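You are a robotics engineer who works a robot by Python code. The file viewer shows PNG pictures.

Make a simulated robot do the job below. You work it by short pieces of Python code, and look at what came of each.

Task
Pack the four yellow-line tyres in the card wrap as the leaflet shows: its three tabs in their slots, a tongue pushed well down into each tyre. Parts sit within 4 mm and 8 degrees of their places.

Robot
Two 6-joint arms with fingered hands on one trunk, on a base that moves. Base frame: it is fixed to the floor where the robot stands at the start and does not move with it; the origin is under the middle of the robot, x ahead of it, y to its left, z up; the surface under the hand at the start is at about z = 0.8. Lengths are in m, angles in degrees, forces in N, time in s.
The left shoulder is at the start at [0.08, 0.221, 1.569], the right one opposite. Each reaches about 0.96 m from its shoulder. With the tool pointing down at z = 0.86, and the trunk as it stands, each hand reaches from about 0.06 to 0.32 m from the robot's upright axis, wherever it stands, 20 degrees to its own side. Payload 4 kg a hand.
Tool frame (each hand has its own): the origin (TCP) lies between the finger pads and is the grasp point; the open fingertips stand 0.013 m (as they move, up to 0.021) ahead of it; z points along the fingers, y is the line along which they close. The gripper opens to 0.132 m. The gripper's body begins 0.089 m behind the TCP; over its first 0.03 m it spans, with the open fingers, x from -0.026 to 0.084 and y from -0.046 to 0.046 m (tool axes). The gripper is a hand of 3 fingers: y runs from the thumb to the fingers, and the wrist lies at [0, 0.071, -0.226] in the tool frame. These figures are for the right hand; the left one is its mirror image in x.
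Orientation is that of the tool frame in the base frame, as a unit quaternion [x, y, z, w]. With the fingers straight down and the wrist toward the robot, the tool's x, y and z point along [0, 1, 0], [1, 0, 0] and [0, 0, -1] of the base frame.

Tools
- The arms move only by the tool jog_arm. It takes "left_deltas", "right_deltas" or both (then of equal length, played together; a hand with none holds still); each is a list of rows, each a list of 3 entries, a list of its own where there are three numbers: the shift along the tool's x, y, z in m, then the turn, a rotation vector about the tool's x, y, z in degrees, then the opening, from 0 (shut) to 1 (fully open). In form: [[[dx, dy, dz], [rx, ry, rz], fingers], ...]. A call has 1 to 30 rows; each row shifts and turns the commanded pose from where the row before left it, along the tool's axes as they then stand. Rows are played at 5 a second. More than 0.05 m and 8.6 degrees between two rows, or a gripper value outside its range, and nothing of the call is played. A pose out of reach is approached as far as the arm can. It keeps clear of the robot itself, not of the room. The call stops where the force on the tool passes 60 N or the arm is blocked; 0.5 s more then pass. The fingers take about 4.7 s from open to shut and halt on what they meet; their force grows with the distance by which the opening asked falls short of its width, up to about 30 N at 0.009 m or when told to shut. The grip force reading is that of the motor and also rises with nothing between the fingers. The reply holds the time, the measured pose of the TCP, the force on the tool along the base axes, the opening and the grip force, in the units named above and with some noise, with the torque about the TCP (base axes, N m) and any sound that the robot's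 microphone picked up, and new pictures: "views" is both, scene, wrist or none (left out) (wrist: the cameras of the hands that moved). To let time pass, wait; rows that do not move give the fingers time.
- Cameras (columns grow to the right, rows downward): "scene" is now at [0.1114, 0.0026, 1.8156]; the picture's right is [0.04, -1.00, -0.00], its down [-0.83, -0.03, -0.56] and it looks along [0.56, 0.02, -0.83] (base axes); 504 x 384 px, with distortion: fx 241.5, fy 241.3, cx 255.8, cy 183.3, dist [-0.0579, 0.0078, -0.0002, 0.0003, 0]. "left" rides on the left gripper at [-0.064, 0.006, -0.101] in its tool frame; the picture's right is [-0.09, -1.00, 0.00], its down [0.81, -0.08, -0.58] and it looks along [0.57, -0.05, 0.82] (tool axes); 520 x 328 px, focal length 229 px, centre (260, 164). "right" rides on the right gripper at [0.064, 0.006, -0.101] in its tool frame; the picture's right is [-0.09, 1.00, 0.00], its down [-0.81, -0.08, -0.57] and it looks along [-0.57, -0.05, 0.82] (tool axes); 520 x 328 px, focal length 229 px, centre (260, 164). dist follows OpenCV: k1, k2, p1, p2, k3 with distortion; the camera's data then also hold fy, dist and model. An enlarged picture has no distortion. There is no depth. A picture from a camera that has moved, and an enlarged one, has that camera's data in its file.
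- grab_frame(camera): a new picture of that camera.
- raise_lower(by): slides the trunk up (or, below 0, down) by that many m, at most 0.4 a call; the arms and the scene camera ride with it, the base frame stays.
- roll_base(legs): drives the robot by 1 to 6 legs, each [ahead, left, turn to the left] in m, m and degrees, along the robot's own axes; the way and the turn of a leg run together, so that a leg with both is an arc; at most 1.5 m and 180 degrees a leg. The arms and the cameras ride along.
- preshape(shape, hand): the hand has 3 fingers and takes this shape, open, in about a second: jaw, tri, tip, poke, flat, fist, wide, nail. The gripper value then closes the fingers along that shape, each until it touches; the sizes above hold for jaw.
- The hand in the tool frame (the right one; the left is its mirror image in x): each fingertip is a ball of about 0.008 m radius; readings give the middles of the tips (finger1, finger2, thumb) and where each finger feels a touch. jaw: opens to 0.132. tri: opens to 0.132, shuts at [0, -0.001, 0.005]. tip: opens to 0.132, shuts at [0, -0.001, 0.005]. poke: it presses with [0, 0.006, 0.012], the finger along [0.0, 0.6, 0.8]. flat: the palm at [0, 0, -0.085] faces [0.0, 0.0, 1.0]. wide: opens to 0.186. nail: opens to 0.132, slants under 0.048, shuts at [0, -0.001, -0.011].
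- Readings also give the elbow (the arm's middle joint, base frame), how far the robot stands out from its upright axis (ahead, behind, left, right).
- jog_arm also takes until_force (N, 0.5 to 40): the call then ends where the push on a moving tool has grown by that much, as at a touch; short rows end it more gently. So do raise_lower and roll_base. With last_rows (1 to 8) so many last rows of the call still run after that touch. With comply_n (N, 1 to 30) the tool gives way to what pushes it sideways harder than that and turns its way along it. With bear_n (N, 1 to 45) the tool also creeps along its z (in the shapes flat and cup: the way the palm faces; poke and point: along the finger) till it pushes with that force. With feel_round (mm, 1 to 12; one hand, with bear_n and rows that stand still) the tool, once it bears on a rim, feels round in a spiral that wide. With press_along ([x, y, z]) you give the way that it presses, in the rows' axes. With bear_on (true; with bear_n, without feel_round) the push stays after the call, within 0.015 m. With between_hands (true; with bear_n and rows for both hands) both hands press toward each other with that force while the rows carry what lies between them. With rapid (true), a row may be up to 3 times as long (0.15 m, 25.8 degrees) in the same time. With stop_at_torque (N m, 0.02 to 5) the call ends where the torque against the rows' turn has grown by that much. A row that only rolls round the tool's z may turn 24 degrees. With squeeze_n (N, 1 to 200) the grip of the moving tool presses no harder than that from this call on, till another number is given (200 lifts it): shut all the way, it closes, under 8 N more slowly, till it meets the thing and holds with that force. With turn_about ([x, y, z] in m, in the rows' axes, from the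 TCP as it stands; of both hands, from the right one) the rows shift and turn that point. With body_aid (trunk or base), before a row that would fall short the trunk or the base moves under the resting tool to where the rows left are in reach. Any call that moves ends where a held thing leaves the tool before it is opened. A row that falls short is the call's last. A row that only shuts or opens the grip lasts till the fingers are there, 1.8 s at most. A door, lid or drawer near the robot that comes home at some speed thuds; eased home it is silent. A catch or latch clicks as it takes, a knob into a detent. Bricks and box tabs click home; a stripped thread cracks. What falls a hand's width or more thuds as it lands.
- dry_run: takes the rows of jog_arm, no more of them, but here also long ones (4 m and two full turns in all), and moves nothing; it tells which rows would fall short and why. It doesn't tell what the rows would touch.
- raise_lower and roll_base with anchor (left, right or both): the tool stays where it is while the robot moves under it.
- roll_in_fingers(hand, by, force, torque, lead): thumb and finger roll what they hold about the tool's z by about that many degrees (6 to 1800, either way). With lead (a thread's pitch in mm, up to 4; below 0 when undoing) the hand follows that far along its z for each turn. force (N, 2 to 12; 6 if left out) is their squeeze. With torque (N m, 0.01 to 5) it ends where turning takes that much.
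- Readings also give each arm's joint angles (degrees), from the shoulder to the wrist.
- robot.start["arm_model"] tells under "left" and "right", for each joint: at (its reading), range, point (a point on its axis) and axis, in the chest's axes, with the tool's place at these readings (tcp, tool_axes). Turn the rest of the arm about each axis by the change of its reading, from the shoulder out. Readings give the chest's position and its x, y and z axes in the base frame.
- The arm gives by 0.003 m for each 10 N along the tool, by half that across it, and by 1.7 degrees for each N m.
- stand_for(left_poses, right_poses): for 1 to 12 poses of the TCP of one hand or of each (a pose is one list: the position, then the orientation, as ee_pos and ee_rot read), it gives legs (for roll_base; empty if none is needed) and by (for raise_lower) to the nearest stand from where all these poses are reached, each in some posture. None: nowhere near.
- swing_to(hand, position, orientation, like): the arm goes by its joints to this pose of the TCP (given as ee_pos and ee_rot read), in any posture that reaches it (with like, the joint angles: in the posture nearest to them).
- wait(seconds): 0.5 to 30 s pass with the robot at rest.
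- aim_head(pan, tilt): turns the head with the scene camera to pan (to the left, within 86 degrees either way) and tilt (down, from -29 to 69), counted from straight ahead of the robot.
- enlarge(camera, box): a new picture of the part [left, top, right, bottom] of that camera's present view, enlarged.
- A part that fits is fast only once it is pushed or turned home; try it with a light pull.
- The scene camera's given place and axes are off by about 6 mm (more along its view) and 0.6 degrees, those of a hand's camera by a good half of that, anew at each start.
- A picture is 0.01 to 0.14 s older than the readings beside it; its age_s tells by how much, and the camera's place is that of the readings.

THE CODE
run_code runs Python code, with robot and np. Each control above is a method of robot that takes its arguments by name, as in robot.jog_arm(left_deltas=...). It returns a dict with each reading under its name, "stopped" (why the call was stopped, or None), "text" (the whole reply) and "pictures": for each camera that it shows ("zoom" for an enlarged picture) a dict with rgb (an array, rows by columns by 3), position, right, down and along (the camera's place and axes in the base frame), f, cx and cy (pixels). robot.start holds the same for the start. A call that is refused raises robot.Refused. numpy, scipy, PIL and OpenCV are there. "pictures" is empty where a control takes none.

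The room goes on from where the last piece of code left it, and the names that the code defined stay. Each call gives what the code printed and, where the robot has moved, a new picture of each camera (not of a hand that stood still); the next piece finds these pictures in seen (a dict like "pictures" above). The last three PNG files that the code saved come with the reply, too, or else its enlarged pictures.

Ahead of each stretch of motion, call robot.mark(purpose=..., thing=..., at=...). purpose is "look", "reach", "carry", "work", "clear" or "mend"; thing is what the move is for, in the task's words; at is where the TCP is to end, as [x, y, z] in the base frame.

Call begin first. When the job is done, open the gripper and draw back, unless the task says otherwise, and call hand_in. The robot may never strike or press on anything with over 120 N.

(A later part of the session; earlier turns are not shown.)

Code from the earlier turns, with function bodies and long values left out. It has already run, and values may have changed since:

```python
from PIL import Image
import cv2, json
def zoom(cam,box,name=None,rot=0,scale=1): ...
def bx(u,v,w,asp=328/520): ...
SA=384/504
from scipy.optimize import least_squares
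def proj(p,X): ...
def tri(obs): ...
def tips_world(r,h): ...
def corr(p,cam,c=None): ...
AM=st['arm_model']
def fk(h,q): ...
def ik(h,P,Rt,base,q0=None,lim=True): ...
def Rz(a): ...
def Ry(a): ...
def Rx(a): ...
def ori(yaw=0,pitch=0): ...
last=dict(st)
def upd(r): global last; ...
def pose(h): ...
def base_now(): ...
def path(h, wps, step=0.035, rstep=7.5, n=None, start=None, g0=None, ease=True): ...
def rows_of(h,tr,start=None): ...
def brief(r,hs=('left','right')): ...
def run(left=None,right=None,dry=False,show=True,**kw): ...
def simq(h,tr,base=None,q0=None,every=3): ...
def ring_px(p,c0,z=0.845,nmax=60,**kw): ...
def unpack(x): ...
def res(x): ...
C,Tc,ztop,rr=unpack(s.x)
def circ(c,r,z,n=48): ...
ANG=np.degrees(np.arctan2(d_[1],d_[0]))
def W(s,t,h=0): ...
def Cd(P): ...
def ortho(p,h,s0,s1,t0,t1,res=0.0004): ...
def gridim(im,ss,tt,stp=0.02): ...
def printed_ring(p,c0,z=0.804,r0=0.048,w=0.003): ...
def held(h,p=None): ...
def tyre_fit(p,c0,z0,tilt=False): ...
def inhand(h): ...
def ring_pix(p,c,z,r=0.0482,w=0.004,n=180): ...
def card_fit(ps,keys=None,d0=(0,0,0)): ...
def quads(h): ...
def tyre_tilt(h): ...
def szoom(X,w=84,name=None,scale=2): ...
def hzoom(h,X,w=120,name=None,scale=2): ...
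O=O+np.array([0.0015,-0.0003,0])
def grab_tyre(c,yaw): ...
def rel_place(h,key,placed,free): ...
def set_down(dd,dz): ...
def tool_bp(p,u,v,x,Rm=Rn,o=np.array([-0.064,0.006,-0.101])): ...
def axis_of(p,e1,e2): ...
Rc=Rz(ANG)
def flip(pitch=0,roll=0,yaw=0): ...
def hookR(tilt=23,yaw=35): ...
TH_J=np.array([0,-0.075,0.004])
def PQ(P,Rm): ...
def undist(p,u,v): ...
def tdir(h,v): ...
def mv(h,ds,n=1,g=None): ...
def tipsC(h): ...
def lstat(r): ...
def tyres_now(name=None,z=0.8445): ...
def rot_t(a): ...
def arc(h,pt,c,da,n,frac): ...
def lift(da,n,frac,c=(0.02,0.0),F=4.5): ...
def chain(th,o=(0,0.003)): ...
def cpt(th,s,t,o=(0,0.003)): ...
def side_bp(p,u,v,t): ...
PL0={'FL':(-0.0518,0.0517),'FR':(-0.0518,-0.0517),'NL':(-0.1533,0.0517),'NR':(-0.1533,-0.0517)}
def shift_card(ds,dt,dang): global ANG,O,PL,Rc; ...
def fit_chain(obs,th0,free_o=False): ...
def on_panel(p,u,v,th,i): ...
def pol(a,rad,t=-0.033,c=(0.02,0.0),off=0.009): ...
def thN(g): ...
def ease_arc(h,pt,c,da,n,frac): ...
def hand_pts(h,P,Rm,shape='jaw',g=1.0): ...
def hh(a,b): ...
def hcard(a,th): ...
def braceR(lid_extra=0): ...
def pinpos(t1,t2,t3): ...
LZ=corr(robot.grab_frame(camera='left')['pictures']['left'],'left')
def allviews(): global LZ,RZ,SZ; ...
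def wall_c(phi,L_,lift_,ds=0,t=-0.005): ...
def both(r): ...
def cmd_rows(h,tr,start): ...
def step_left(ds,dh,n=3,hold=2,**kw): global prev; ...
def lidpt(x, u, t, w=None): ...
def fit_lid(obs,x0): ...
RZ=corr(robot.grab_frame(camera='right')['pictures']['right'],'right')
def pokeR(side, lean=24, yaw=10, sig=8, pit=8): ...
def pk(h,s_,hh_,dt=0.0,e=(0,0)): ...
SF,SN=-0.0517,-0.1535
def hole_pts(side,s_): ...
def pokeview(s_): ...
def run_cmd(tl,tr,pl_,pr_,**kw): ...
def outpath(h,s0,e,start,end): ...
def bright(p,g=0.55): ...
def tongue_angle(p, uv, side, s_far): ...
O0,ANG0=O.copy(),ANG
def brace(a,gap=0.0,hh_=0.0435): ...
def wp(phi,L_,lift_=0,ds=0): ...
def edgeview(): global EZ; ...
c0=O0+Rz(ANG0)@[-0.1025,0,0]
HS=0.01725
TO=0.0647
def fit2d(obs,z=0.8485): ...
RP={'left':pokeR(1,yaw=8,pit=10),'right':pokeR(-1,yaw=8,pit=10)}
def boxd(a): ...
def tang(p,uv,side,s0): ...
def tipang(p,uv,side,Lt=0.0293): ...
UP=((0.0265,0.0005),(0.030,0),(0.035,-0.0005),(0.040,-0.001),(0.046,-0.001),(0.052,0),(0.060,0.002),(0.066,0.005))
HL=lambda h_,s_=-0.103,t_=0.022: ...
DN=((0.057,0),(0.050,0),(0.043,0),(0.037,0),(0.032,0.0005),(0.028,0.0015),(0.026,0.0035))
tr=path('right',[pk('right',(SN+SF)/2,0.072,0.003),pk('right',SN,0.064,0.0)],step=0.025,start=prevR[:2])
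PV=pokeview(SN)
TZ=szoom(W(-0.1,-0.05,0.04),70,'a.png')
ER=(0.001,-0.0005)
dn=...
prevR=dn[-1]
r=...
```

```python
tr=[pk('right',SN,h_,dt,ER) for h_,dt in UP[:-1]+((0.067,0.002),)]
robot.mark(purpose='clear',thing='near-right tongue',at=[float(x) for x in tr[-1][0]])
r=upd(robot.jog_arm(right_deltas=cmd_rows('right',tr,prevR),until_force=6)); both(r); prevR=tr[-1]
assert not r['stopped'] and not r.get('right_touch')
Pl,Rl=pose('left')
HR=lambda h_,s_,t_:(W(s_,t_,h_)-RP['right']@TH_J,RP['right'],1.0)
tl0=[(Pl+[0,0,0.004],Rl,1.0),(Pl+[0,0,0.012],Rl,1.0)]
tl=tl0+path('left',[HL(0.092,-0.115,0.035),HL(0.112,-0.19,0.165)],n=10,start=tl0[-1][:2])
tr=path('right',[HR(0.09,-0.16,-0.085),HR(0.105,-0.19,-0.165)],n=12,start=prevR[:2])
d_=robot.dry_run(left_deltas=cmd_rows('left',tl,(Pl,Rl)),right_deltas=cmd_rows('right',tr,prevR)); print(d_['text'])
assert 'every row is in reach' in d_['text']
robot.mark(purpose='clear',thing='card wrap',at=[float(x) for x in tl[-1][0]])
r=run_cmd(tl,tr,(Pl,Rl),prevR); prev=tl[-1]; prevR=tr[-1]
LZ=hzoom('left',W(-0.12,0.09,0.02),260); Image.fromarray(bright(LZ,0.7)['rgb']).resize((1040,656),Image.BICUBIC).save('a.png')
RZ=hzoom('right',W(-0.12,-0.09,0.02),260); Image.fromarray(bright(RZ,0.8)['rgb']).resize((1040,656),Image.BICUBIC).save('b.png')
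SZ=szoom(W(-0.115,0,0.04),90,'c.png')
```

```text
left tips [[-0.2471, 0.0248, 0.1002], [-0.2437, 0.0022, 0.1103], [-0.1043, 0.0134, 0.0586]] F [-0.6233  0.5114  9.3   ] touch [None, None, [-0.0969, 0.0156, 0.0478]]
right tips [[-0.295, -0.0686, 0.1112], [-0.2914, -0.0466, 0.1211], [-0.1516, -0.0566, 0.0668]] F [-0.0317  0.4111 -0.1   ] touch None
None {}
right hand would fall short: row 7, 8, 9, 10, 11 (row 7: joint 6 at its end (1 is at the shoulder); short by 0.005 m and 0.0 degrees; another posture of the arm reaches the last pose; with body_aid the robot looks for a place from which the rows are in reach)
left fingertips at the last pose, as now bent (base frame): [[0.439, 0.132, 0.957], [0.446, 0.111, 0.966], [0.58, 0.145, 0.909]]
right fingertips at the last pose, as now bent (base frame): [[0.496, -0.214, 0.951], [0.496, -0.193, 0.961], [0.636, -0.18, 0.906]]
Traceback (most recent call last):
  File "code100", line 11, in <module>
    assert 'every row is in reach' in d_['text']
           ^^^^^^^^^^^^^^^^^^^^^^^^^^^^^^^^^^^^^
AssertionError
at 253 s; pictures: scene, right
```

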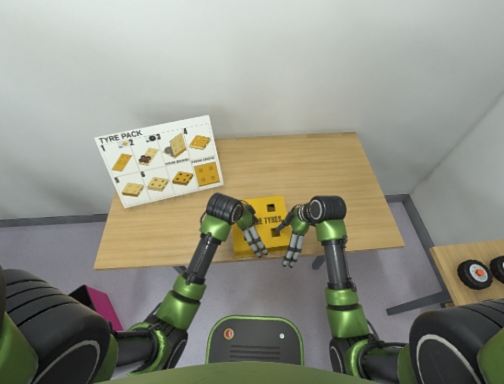

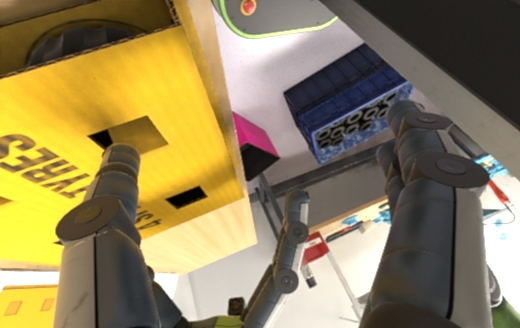

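```python
def HP(h,s_,t_,h_,a): Rm=rot_t(a)@RP[h]; return (W(s_,t_,h_)-Rm@TH_J,Rm,1.0)
tl=tl0+path('left',[HP('left',-0.115,0.035,0.092,3),HP('left',-0.18,0.165,0.112,12)],n=10,start=tl0[-1][:2])
tr=path('right',[HP('right',-0.157,-0.085,0.09,5),HP('right',-0.18,-0.165,0.108,14)],n=12,start=prevR[:2])
d_=robot.dry_run(left_deltas=cmd_rows('left',tl,(Pl,Rl)),right_deltas=cmd_rows('right',tr,prevR)); print(d_['text'])
assert 'every row is in reach' in d_['text']
robot.mark(purpose='clear',thing='card wrap',at=[float(x) for x in tl[-1][0]])
r=run_cmd(tl,tr,(Pl,Rl),prevR); prev=tl[-1]; prevR=tr[-1]
LZ=hzoom('left',W(-0.12,0.09,0.02),260); Image.fromarray(bright(LZ,0.7)['rgb']).resize((1040,656),Image.BICUBIC).save('a.png')
RZ=hzoom('right',W(-0.12,-0.09,0.02),260); Image.fromarray(bright(RZ,0.8)['rgb']).resize((1040,656),Image.BICUBIC).save('b.png')
SZ=szoom(W(-0.115,0,0.04),90,'c.png')
```

```text
right hand would fall short: row 5, 6, 7, 8, 9, 10, 11 (row 5: joint 6 at its end (1 is at the shoulder); short by 0.008 m and 1.0 degrees; another posture of the arm reaches the last pose; with body_aid the robot looks for a place from which the rows are in reach)
left fingertips at the last pose, as now bent (base frame): [[0.442, 0.133, 0.926], [0.447, 0.111, 0.936], [0.59, 0.146, 0.909]]
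right fingertips at the last pose, as now bent (base frame): [[0.5, -0.214, 0.918], [0.497, -0.192, 0.928], [0.645, -0.178, 0.909]]
Traceback (most recent call last):
  File "code101", line 5, in <module>
    assert 'every row is in reach' in d_['text']
           ^^^^^^^^^^^^^^^^^^^^^^^^^^^^^^^^^^^^^
AssertionError
at 253 s; pictures: scene
```

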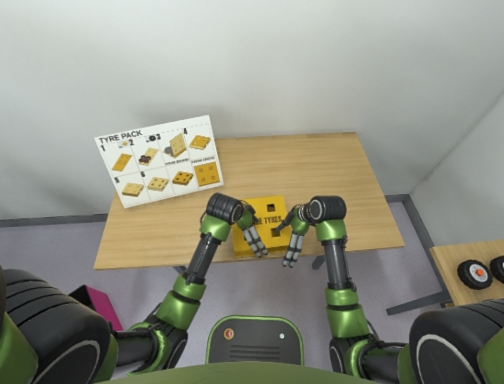

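```python
print(last['right_joint angles'],last['left_joint angles'])
def HQ(s_,t_,h_,lean,yaw,pit): Rm=pokeR(-1,lean=lean,yaw=yaw,pit=pit); return (W(s_,t_,h_)-Rm@TH_J,Rm,1.0)
tl=tl0+path('left',[HL(0.092,-0.115,0.035),HL(0.112,-0.17,0.165)],n=10,start=tl0[-1][:2])
ok=False
for lean,yaw,pit,se in((16,8,10,-0.16),(12,8,10,-0.15),(8,8,10,-0.14)):
    tr=path('right',[HQ(-0.153,-0.085,0.09,24+(lean-24)*0.35,yaw,pit),HQ(se,-0.165,0.105,lean,yaw,pit)],n=12,start=prevR[:2])
    d_=robot.dry_run(left_deltas=cmd_rows('left',tl,(Pl,Rl)),right_deltas=cmd_rows('right',tr,prevR)); print(lean,d_['text'])
    if 'every row is in reach' in d_['text']: ok=True; break
assert ok
robot.mark(purpose='clear',thing='card wrap',at=[float(x) for x in tl[-1][0]])
r=run_cmd(tl,tr,(Pl,Rl),prevR); prev=tl[-1]; prevR=tr[-1]
LZ=hzoom('left',W(-0.12,0.09,0.02),260); Image.fromarray(bright(LZ,0.7)['rgb']).resize((1040,656),Image.BICUBIC).save('a.png')
RZ=hzoom('right',W(-0.12,-0.09,0.02),260); Image.fromarray(bright(RZ,0.8)['rgb']).resize((1040,656),Image.BICUBIC).save('b.png')
SZ=szoom(W(-0.115,0,0.04),90,'c.png')
```

```text
[-7.8, -6.1, 0.0, 115.1, 20.0, -86.8, -166.3] [-20.9, -3.8, 0.0, 110.9, 5.0, -76.7, -136.6]
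16 right hand would fall short: row 9, 10, 11 (row 9: joint 6 at its end (1 is at the shoulder); short by 0.013 m and 1.0 degrees; another posture of the arm reaches the last pose; with body_aid the robot looks for a place from which the rows are in reach)
left fingertips at the last pose, as now bent (base frame): [[0.458, 0.135, 0.956], [0.465, 0.114, 0.966], [0.599, 0.148, 0.909]]
right fingertips at the last pose, as now bent (base frame): [[0.525, -0.203, 0.952], [0.524, -0.18, 0.959], [0.665, -0.175, 0.906]]
12 right hand would fall short: row 9, 10, 11 (row 9: joint 6 at its end (1 is at the shoulder); short by 0.006 m and 0.0 degrees; the last pose is in reach with the trunk moved by -0.1 m; with body_aid the robot looks for a place from which the rows are in reach)
left fingertips at the last pose, as now bent (base frame): [[0.458, 0.135, 0.956], [0.465, 0.114, 0.966], [0.599, 0.148, 0.909]]
right fingertips at the last pose, as now bent (base frame): [[0.534, -0.198, 0.953], [0.534, -0.175, 0.957], [0.675, -0.173, 0.906]]
8 right hand would fall short: row 10, 11 (row 10: joint 6 at its end (1 is at the shoulder); short by 0.012 m and 1.0 degrees; no clear posture reaches the last pose from here; it does with the base 0.071 m ahead and 0.071 to the left; it does with the tool turned by [10.0, 11.0, -2.0] degrees about the base axes; with body_aid the robot looks for a place from which the rows are in reach)
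left fingertips at the last pose, as now bent (base frame): [[0.458, 0.135, 0.956], [0.465, 0.114, 0.966], [0.599, 0.148, 0.909]]
right fingertips at the last pose, as now bent (base frame): [[0.543, -0.194, 0.953], [0.543, -0.17, 0.956], [0.685, -0.171, 0.906]]
Traceback (most recent call last):
  File "code102", line 9, in <module>
    assert ok
           ^^
AssertionError
at 253 s; pictures: scene
```

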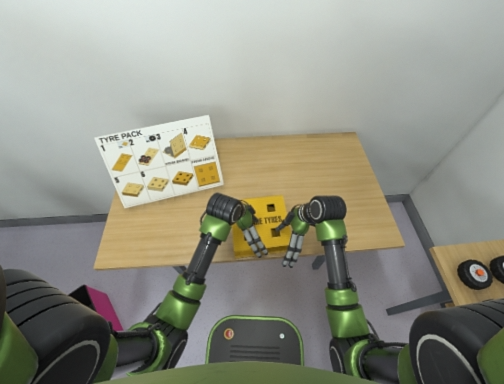

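```python
ok=False
for lean,yaw,pit,se in((24,8,20,-0.16),(24,8,26,-0.15),(24,8,32,-0.14)):
    tr=path('right',[HQ(-0.153,-0.085,0.09,lean,yaw,10+(pit-10)*0.45),HQ(se,-0.165,0.105,lean,yaw,pit)],n=12,start=prevR[:2])
    d_=robot.dry_run(left_deltas=cmd_rows('left',tl,(Pl,Rl)),right_deltas=cmd_rows('right',tr,prevR)); print(pit,d_['text'])
    if 'every row is in reach' in d_['text']: ok=True; break
assert ok
robot.mark(purpose='clear',thing='card wrap',at=[float(x) for x in tl[-1][0]])
r=run_cmd(tl,tr,(Pl,Rl),prevR); prev=tl[-1]; prevR=tr[-1]
LZ=hzoom('left',W(-0.12,0.09,0.02),260); Image.fromarray(bright(LZ,0.7)['rgb']).resize((1040,656),Image.BICUBIC).save('a.png')
RZ=hzoom('right',W(-0.12,-0.09,0.02),260); Image.fromarray(bright(RZ,0.8)['rgb']).resize((1040,656),Image.BICUBIC).save('b.png')
SZ=szoom(W(-0.115,0,0.04),90,'c.png')
```

```text
20 right hand would fall short: row 8, 9, 10, 11 (row 8: joint 6 at its end (1 is at the shoulder); short by 0.009 m and 1.0 degrees; another posture of the arm reaches the last pose; with body_aid the robot looks for a place from which the rows are in reach)
left fingertips at the last pose, as now bent (base frame): [[0.458, 0.135, 0.956], [0.465, 0.114, 0.966], [0.599, 0.148, 0.909]]
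right fingertips at the last pose, as now bent (base frame): [[0.538, -0.219, 0.973], [0.537, -0.197, 0.982], [0.665, -0.175, 0.906]]
26 right hand would fall short: row 8, 9, 10, 11 (row 8: joint 6 at its end (1 is at the shoulder); short by 0.006 m and 1.0 degrees; another posture of the arm reaches the last pose; with body_aid the robot looks for a place from which the rows are in reach)
left fingertips at the last pose, as now bent (base frame): [[0.458, 0.135, 0.956], [0.465, 0.114, 0.966], [0.599, 0.148, 0.909]]
right fingertips at the last pose, as now bent (base frame): [[0.556, -0.222, 0.984], [0.556, -0.2, 0.994], [0.675, -0.173, 0.906]]
32 right hand would fall short: row 8, 9, 10, 11 (row 8: joint 6 at its end (1 is at the shoulder); short by 0.005 m and 1.0 degrees; the last pose is in reach with the trunk moved by 0.05 m; with body_aid the robot looks for a place from which the rows are in reach)
left fingertips at the last pose, as now bent (base frame): [[0.458, 0.135, 0.956], [0.465, 0.114, 0.966], [0.599, 0.148, 0.909]]
right fingertips at the last pose, as now bent (base frame): [[0.576, -0.225, 0.995], [0.576, -0.203, 1.005], [0.685, -0.171, 0.906]]
Traceback (most recent call last):
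  File "code103", line 6, in <module>
    assert ok
           ^^
AssertionError
at 253 s; pictures: scene
```

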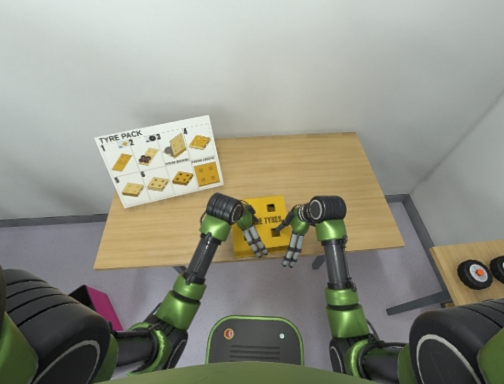

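```python
print([j['range'] for j in (AM['right']['joints'] if isinstance(AM['right'],dict) and 'joints' in AM['right'] else [])])
for lean,yaw,pit,se,te,he in((14,8,22,-0.15,-0.16,0.10),(10,0,22,-0.15,-0.16,0.10),(16,-10,20,-0.15,-0.16,0.10),(16,25,20,-0.15,-0.16,0.10),(14,8,22,-0.12,-0.16,0.095)):
    tr=path('right',[HQ(-0.153,-0.085,0.088,24+(lean-24)*0.45,8+(yaw-8)*0.45,10+(pit-10)*0.45),HQ(se,te,he,lean,yaw,pit)],n=12,start=prevR[:2])
    d_=robot.dry_run(right_deltas=cmd_rows('right',tr,prevR)); print(lean,yaw,pit,se,d_['text'][:110])
```

```text
[]
14 8 22 -0.15 right hand would fall short: row 10, 11 (row 10: joint 6 at its end (1 is at the shoulder); short by 0.014 m a
10 0 22 -0.15 right hand would fall short: row 6, 7, 8, 9, 10, 11 (row 6: joint 6 at its end (1 is at the shoulder); short b
16 -10 20 -0.15 right hand would fall short: row 4, 5, 6, 7, 8, 9, 10, 11, 12 (row 4: joint 6 at its end (1 is at the shoulder
16 25 20 -0.15 every row is in reach
right fingertips at the last pose, as now bent (base frame): [[0.546, -0.165, 0.98], [0.
14 8 22 -0.12 right hand would fall short: row 9, 10, 11 (row 9: joint 6 at its end (1 is at the shoulder); short by 0.005 m
at 253 s; pictures: scene
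```

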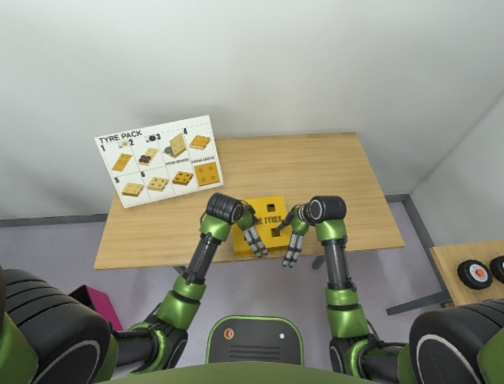

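```python
ok=False
for lean,yaw,pit,se,te,he in((20,30,16,-0.16,-0.165,0.105),(16,25,20,-0.15,-0.16,0.10)):
    tr=path('right',[HQ(-0.153,-0.085,0.088,24+(lean-24)*0.45,8+(yaw-8)*0.45,10+(pit-10)*0.45),HQ(se,te,he,lean,yaw,pit)],n=12,start=prevR[:2])
    d_=robot.dry_run(left_deltas=cmd_rows('left',tl,(Pl,Rl)),right_deltas=cmd_rows('right',tr,prevR)); print(pit,d_['text'][:80])
    if 'every row is in reach' in d_['text']: ok=True; break
assert ok
c_=min(hh(hand_pts('left',a_[0],a_[1]),hand_pts('right',b_[0],b_[1])) for a_,b_ in zip(tl,tr)); print(c_); assert c_>0.02
robot.mark(purpose='clear',thing='card wrap',at=[float(x) for x in tl[-1][0]])
r=run_cmd(tl,tr,(Pl,Rl),prevR); prev=tl[-1]; prevR=tr[-1]
LZ=hzoom('left',W(-0.12,0.09,0.02),260); Image.fromarray(bright(LZ,0.7)['rgb']).resize((1040,656),Image.BICUBIC).save('a.png')
RZ=hzoom('right',W(-0.12,-0.09,0.02),260); Image.fromarray(bright(RZ,0.8)['rgb']).resize((1040,656),Image.BICUBIC).save('b.png')
SZ=szoom(W(-0.115,0,0.04),90,'c.png')
```

```text
16 every row is in reach
left fingertips at the last pose, as now bent (base frame)
0.05008535124766615
left tips [[-0.3105, 0.1752, 0.155], [-0.3067, 0.1525, 0.1648], [-0.1675, 0.1651, 0.1084]] F [-0.9041  0.0519  0.    ] touch None
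right tips [[-0.2846, -0.1304, 0.1814], [-0.2722, -0.1106, 0.1884], [-0.159, -0.1646, 0.1055]] F [-0.1637  0.2306  0.1   ] touch None
None {}
at 255 s; pictures: scene, right, left, a.png, b.png, c.png
```

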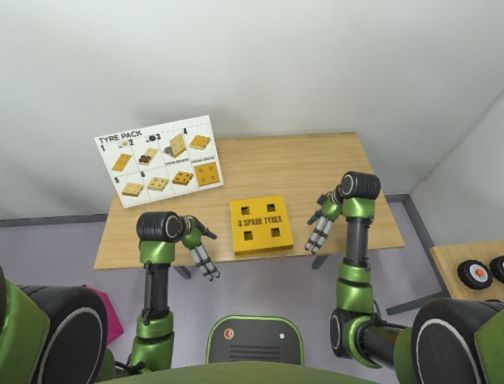

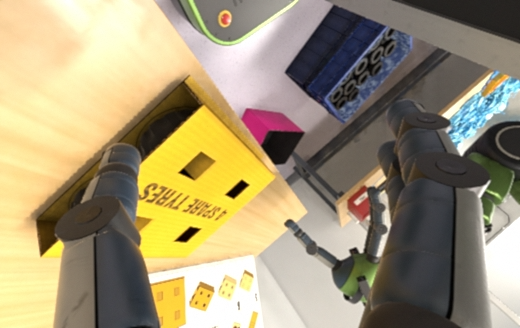

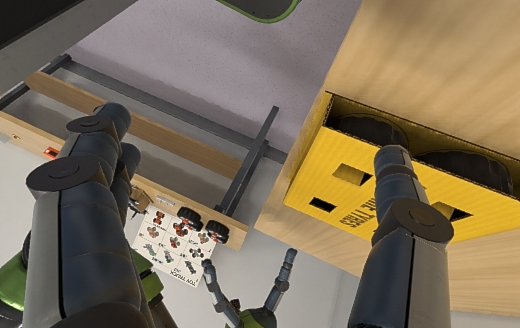

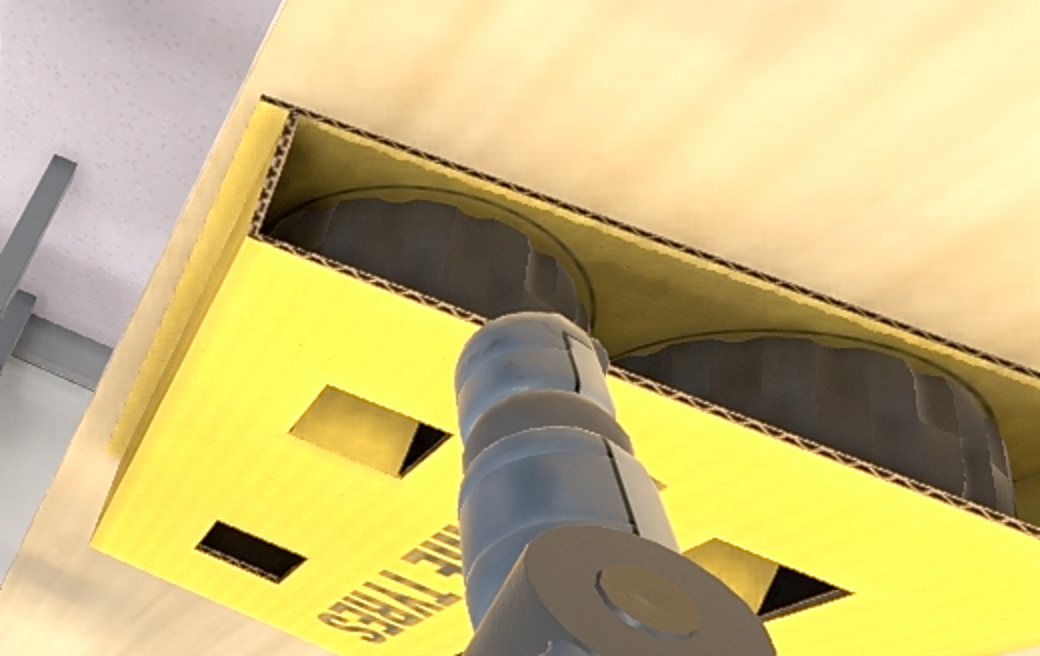

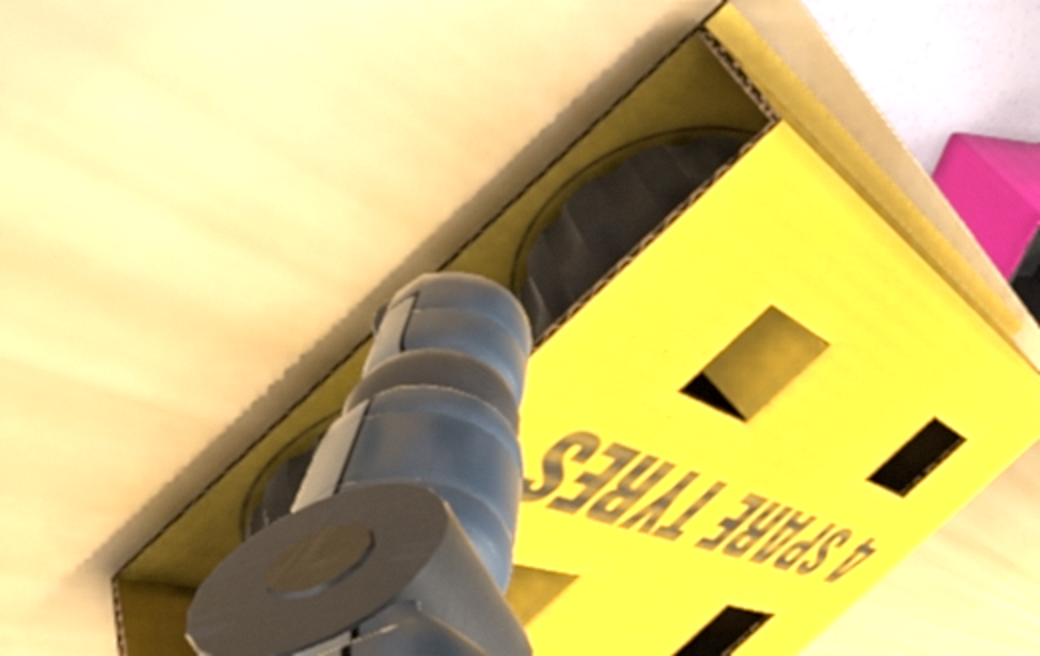

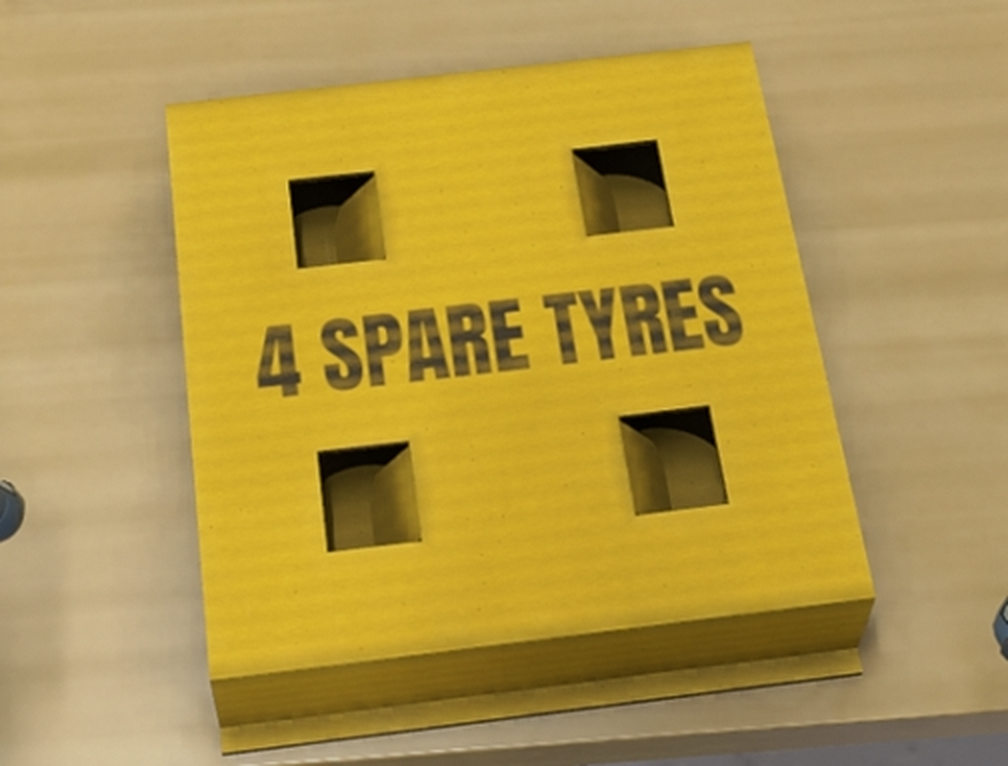

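```python
print('FL',tipang(SZ,(335,260),1),'FR',tipang(SZ,(618,228),-1),'NL',tipang(SZ,(373,540),1),'NR',tipang(SZ,(669,505),-1))
r=upd(robot.wait(seconds=2)); both(r); print(r['left_finger_gap'],r['right_finger_gap'])
A=hzoom('left',W(-0.205,0.1,0.012),55); B=hzoom('right',W(-0.205,-0.1,0.012),55)
C1=hzoom('left',W(-0.1533,0.09,0.012),110); C2=hzoom('right',W(-0.1533,-0.09,0.012),110)
Image.fromarray(np.vstack([np.hstack([bright(A,0.75)['rgb'],bright(B,0.8)['rgb']]),np.hstack([bright(C1,0.6)['rgb'],bright(C2,0.7)['rgb']])])).save('a.png')
E=szoom(W(-0.208,0,0.01),66,'b.png')
LF=zoom('scene',[float(a) for a in bx(160,160,140,SA)],'c.png',scale=2)
x=fit2d([(SZ,(SN+HS,TO),(317,451)),(SZ,(SN-HS,TO),(328,552)),(SZ,(SN+HS,-TO),(710,405)),(SZ,(SN-HS,-TO),(729,503)),(SZ,(SF+HS,TO),(288,180)),(SZ,(SF-HS,TO),(297,268)),(SZ,(SF+HS,-TO),(657,139)),(SZ,(SF-HS,-TO),(675,226))])
print('centre off start',(W(-0.1025+x[0],x[1])-c0).round(4),'turn',ANG+x[2]-ANG0)
```

```text
FL [59.7] FR [60.1] NL [62.7] NR [61.4]
left tips [[-0.31, 0.1754, 0.1546], [-0.3062, 0.1527, 0.1644], [-0.1671, 0.1653, 0.108]] F [-0.0575  0.0199 -0.03  ] touch None
right tips [[-0.2847, -0.1302, 0.1813], [-0.2723, -0.1104, 0.1883], [-0.1591, -0.1644, 0.1054]] F [-0.1514 -0.0555 -0.02  ] touch None
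None {}
0.1316 0.1315
[ 0.0002 -0.0008 -0.3326] [[-0.2, -0.4], [0.0, -0.3], [0.0, 0.5], [-0.1, 0.4], [0.1, -0.5], [-0.0, -0.6], [-0.0, 0.3], [0.2, 0.6]]
centre off start [-0.0018 -0.001   0.    ] turn 3.5302222049612304
at 257 s; pictures: scene, a.png, b.png, c.png
```

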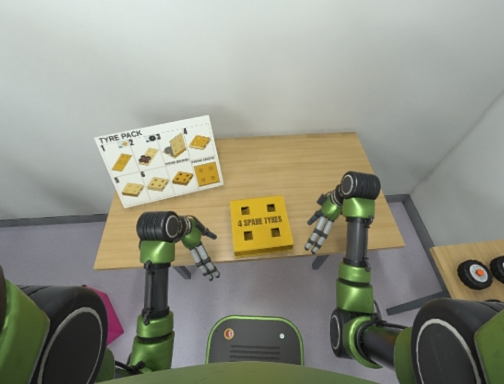

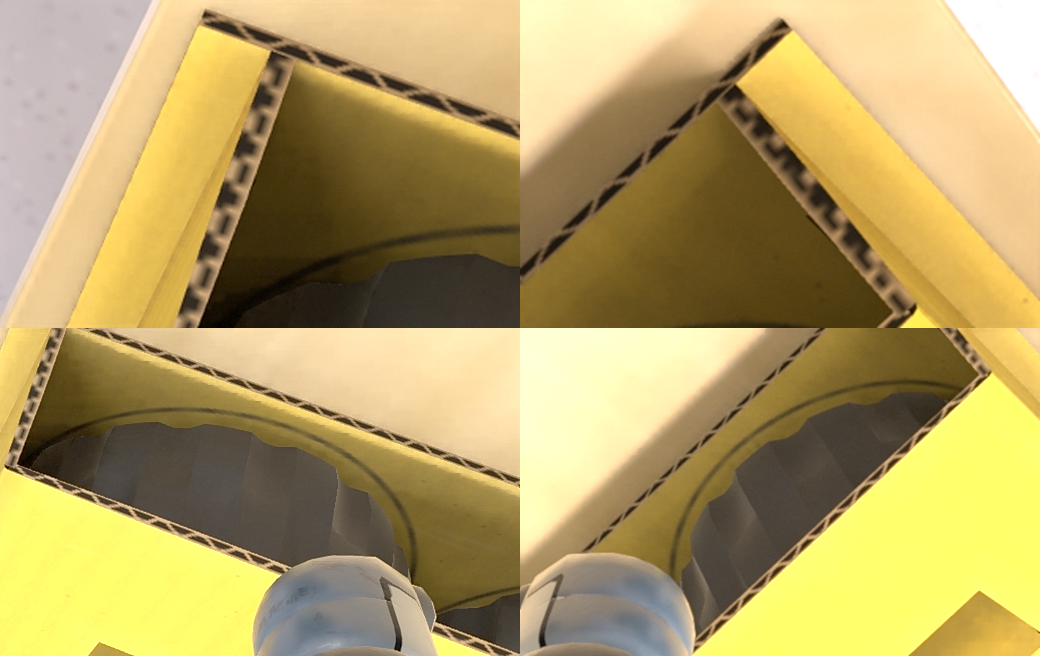

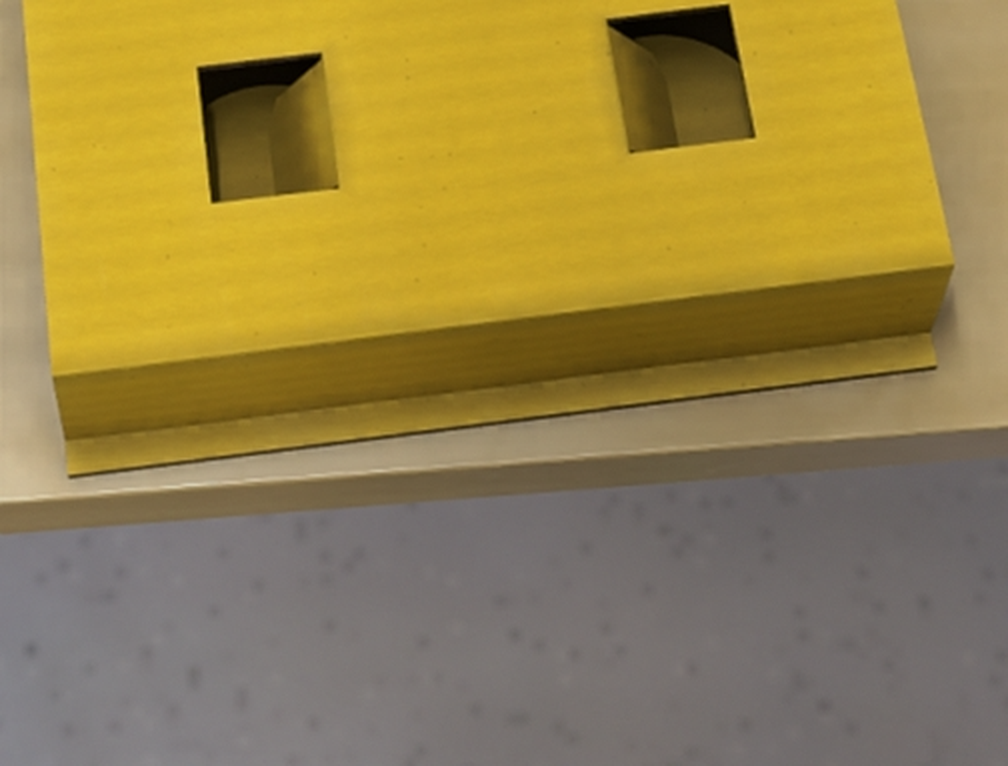

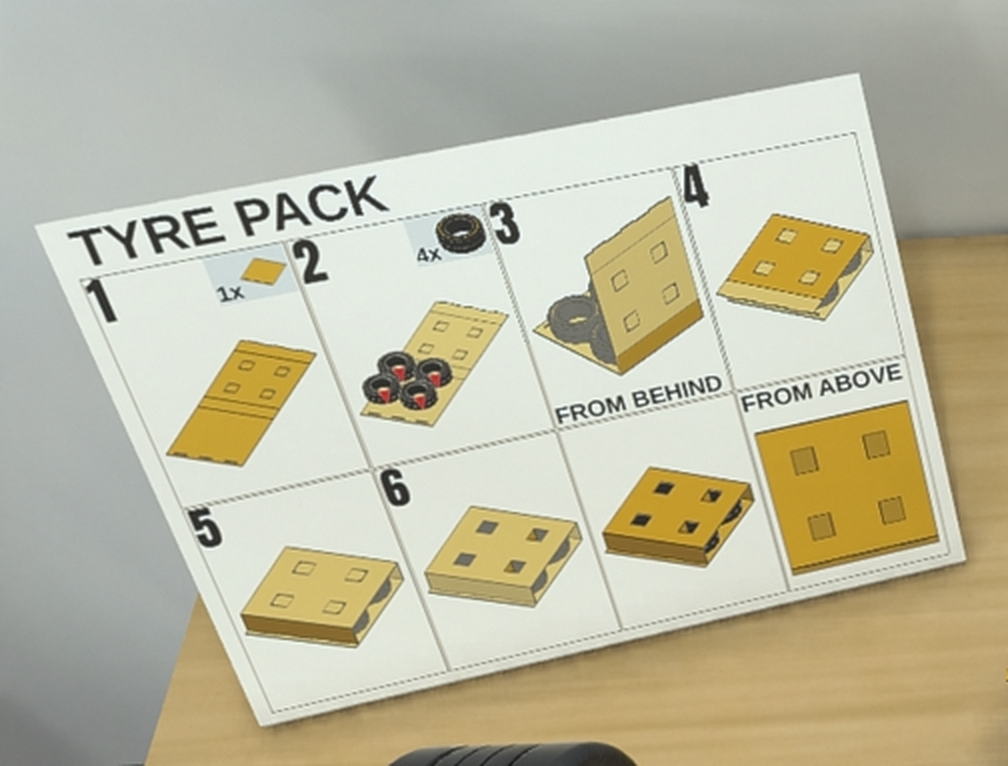

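```python
print(rr,ztop)
import scipy.ndimage as ndi
def top_view(p,s0,t0,h_,half=0.06,px=0.0002,g=0.6):
    n=int(2*half/px); a=np.linspace(half,-half,n)
    S_,T_=np.meshgrid(a+s0,a+t0,indexing='ij'); X=O+np.stack([S_,T_,np.full_like(S_,h_)],-1).reshape(-1,3)@Rc.T
    uv=proj(p,X); im=np.stack([ndi.map_coordinates(p['rgb'][...,k].astype(float),[uv[:,1]-0.5,uv[:,0]-0.5],order=1) for k in range(3)],-1).reshape(n,n,3)
    return np.clip((im/255)**g*310,0,255).astype(np.uint8)
ims={}; HZ={}
for k,(s0,t0) in PL0.items():
    p=szoom(W(s0,t0,0.03),84); HZ[k]=p
    im=top_view(p,s0+0.01,t0-0.0008,0.006,half=0.03,px=0.000125).copy()
    for rad,col in((0.024,(255,0,0)),(0.028,(0,255,255))): cv2.circle(im,(240,240+80),int(rad/0.000125),col,1)
    cv2.line(im,(240,0),(240,480),(0,255,0),1); ims[k]=im
Image.fromarray(np.vstack([np.hstack([ims['FL'],ims['FR']]),np.hstack([ims['NL'],ims['NR']])])).save('a.png')
ims={}; SD_={}
for k,(s0,t0) in PL0.items():
    p=hzoom('left' if t0>0 else 'right',W(s0,t0*1.7,0.01),130); SD_[k]=p
    im=top_view(p,s0,t0,0.003,half=0.06,px=0.00025).copy(); ims[k]=im
Image.fromarray(np.vstack([np.hstack([ims['FL'],ims['FR']]),np.hstack([ims['NL'],ims['NR']])])).save('b.png')
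```

```text
0.039992105604782405 0.8414682902406864
at 257 s; pictures: a.png, b.png
```

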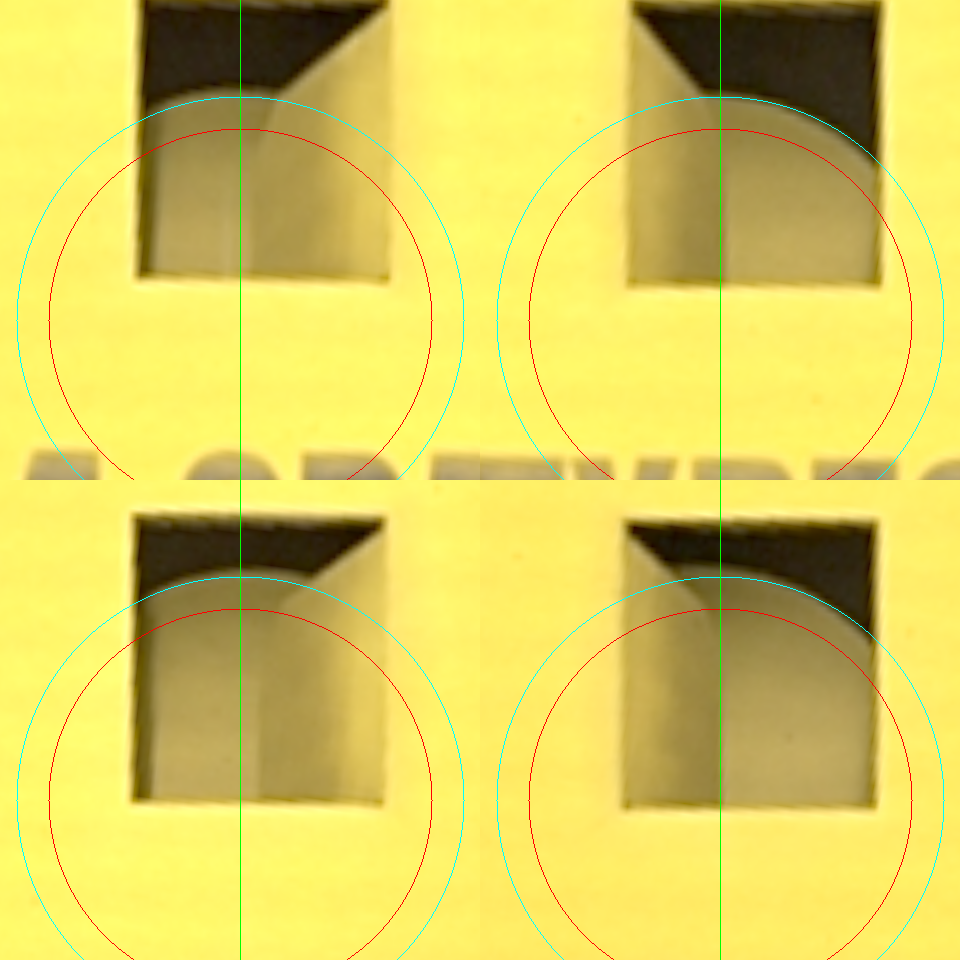

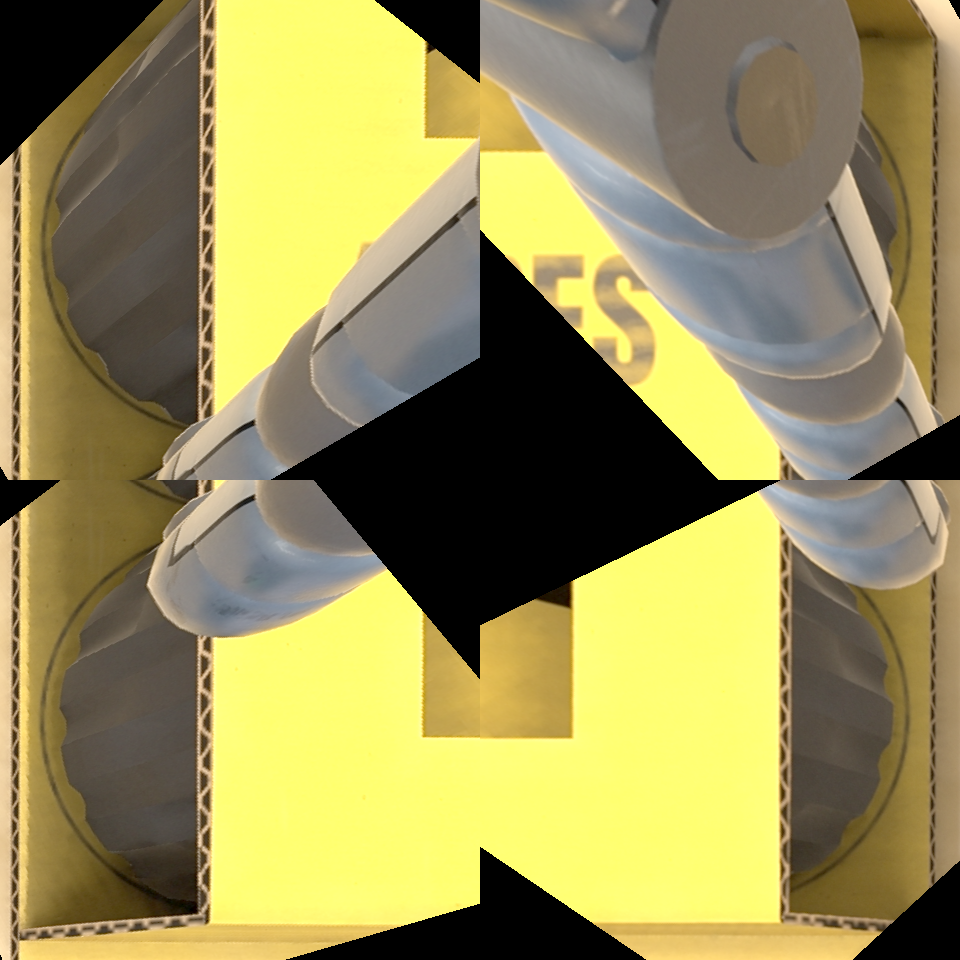

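```python
arcs={}
for k,(lo,hi) in {'FL':(155,275),'FR':(240,390),'NL':(152,305),'NR':(215,385)}.items():
    s0,t0=PL0[k]; im=np.mean([top_view(szoom(W(s0,t0,0.03),84),s0+0.01,t0,0.006,half=0.03,px=0.000125,g=1)[...,:2].astype(float).mean(2) for _ in range(2)],0); im=ndi.gaussian_filter(im,2); P_=[]
    for u in range(lo,hi,5):
        v0=int(320-np.sqrt(228**2-(u-240)**2)); col=im[v0-22:v0+24,u]; v=v0-22+np.argmax(np.gradient(col)); P_.append([(320-v)*0.125,(240-u)*0.125])
    off=(Rz(x[2])[:2,:2]@np.array([s0+0.1025,t0])+x[:2]-np.array([s0+0.1025,t0]))*1000
    arcs[k]=np.array(P_)-off
ks=list(arcs)
for r0 in (None,27,28,29):
    f=lambda z:np.concatenate([np.linalg.norm(arcs[k]-z[2*i:2*i+2],axis=1)-(z[8] if r0 is None else r0) for i,k in enumerate(ks)])
    s_=least_squares(f,[0.]*8+[28.],loss='cauchy',f_scale=0.3); print(r0,{k:s_.x[2*i:2*i+2].round(1).tolist() for i,k in enumerate(ks)},s_.x[8].round(1),np.std(s_.fun).round(2))
```

```text
None {'FL': [-0.5, 0.7], 'FR': [-0.6, 1.7], 'NL': [-0.5, -1.6], 'NR': [0.5, 2.3]} 28.8 0.1
27 {'FL': [1.2, 0.9], 'FR': [1.1, 1.1], 'NL': [1.3, -1.4], 'NR': [2.2, 1.7]} 28.0 0.11
28 {'FL': [0.2, 0.8], 'FR': [0.2, 1.5], 'NL': [0.3, -1.5], 'NR': [1.2, 2.0]} 28.0 0.1
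29 {'FL': [-0.8, 0.6], 'FR': [-0.8, 1.8], 'NL': [-0.7, -1.7], 'NR': [0.3, 2.4]} 28.0 0.1
at 257 s; pictures: 672_zoom.png, 674_zoom.png, 676_zoom.png
```

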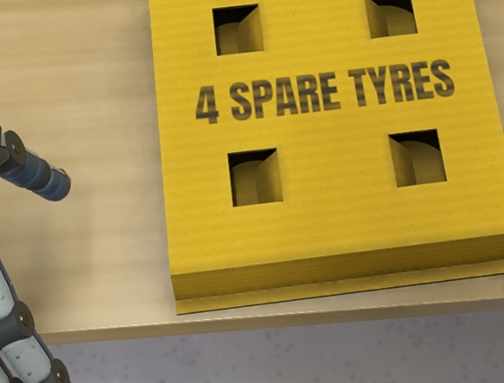

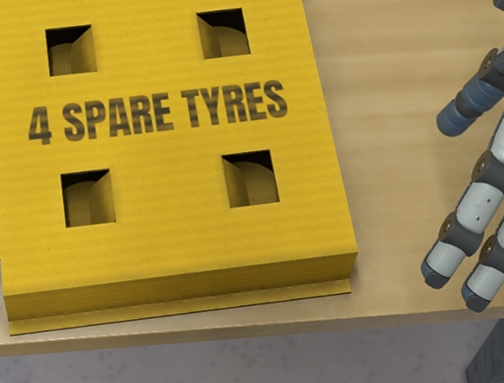

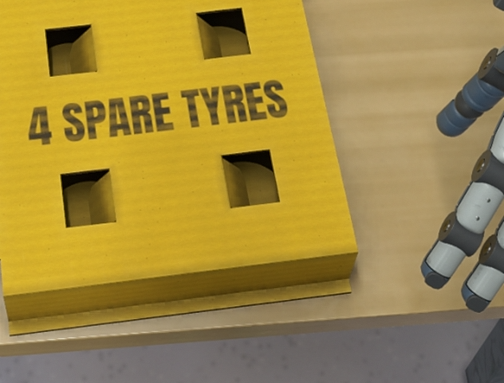

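Request:
hand_in()

```text
Handed in.
```

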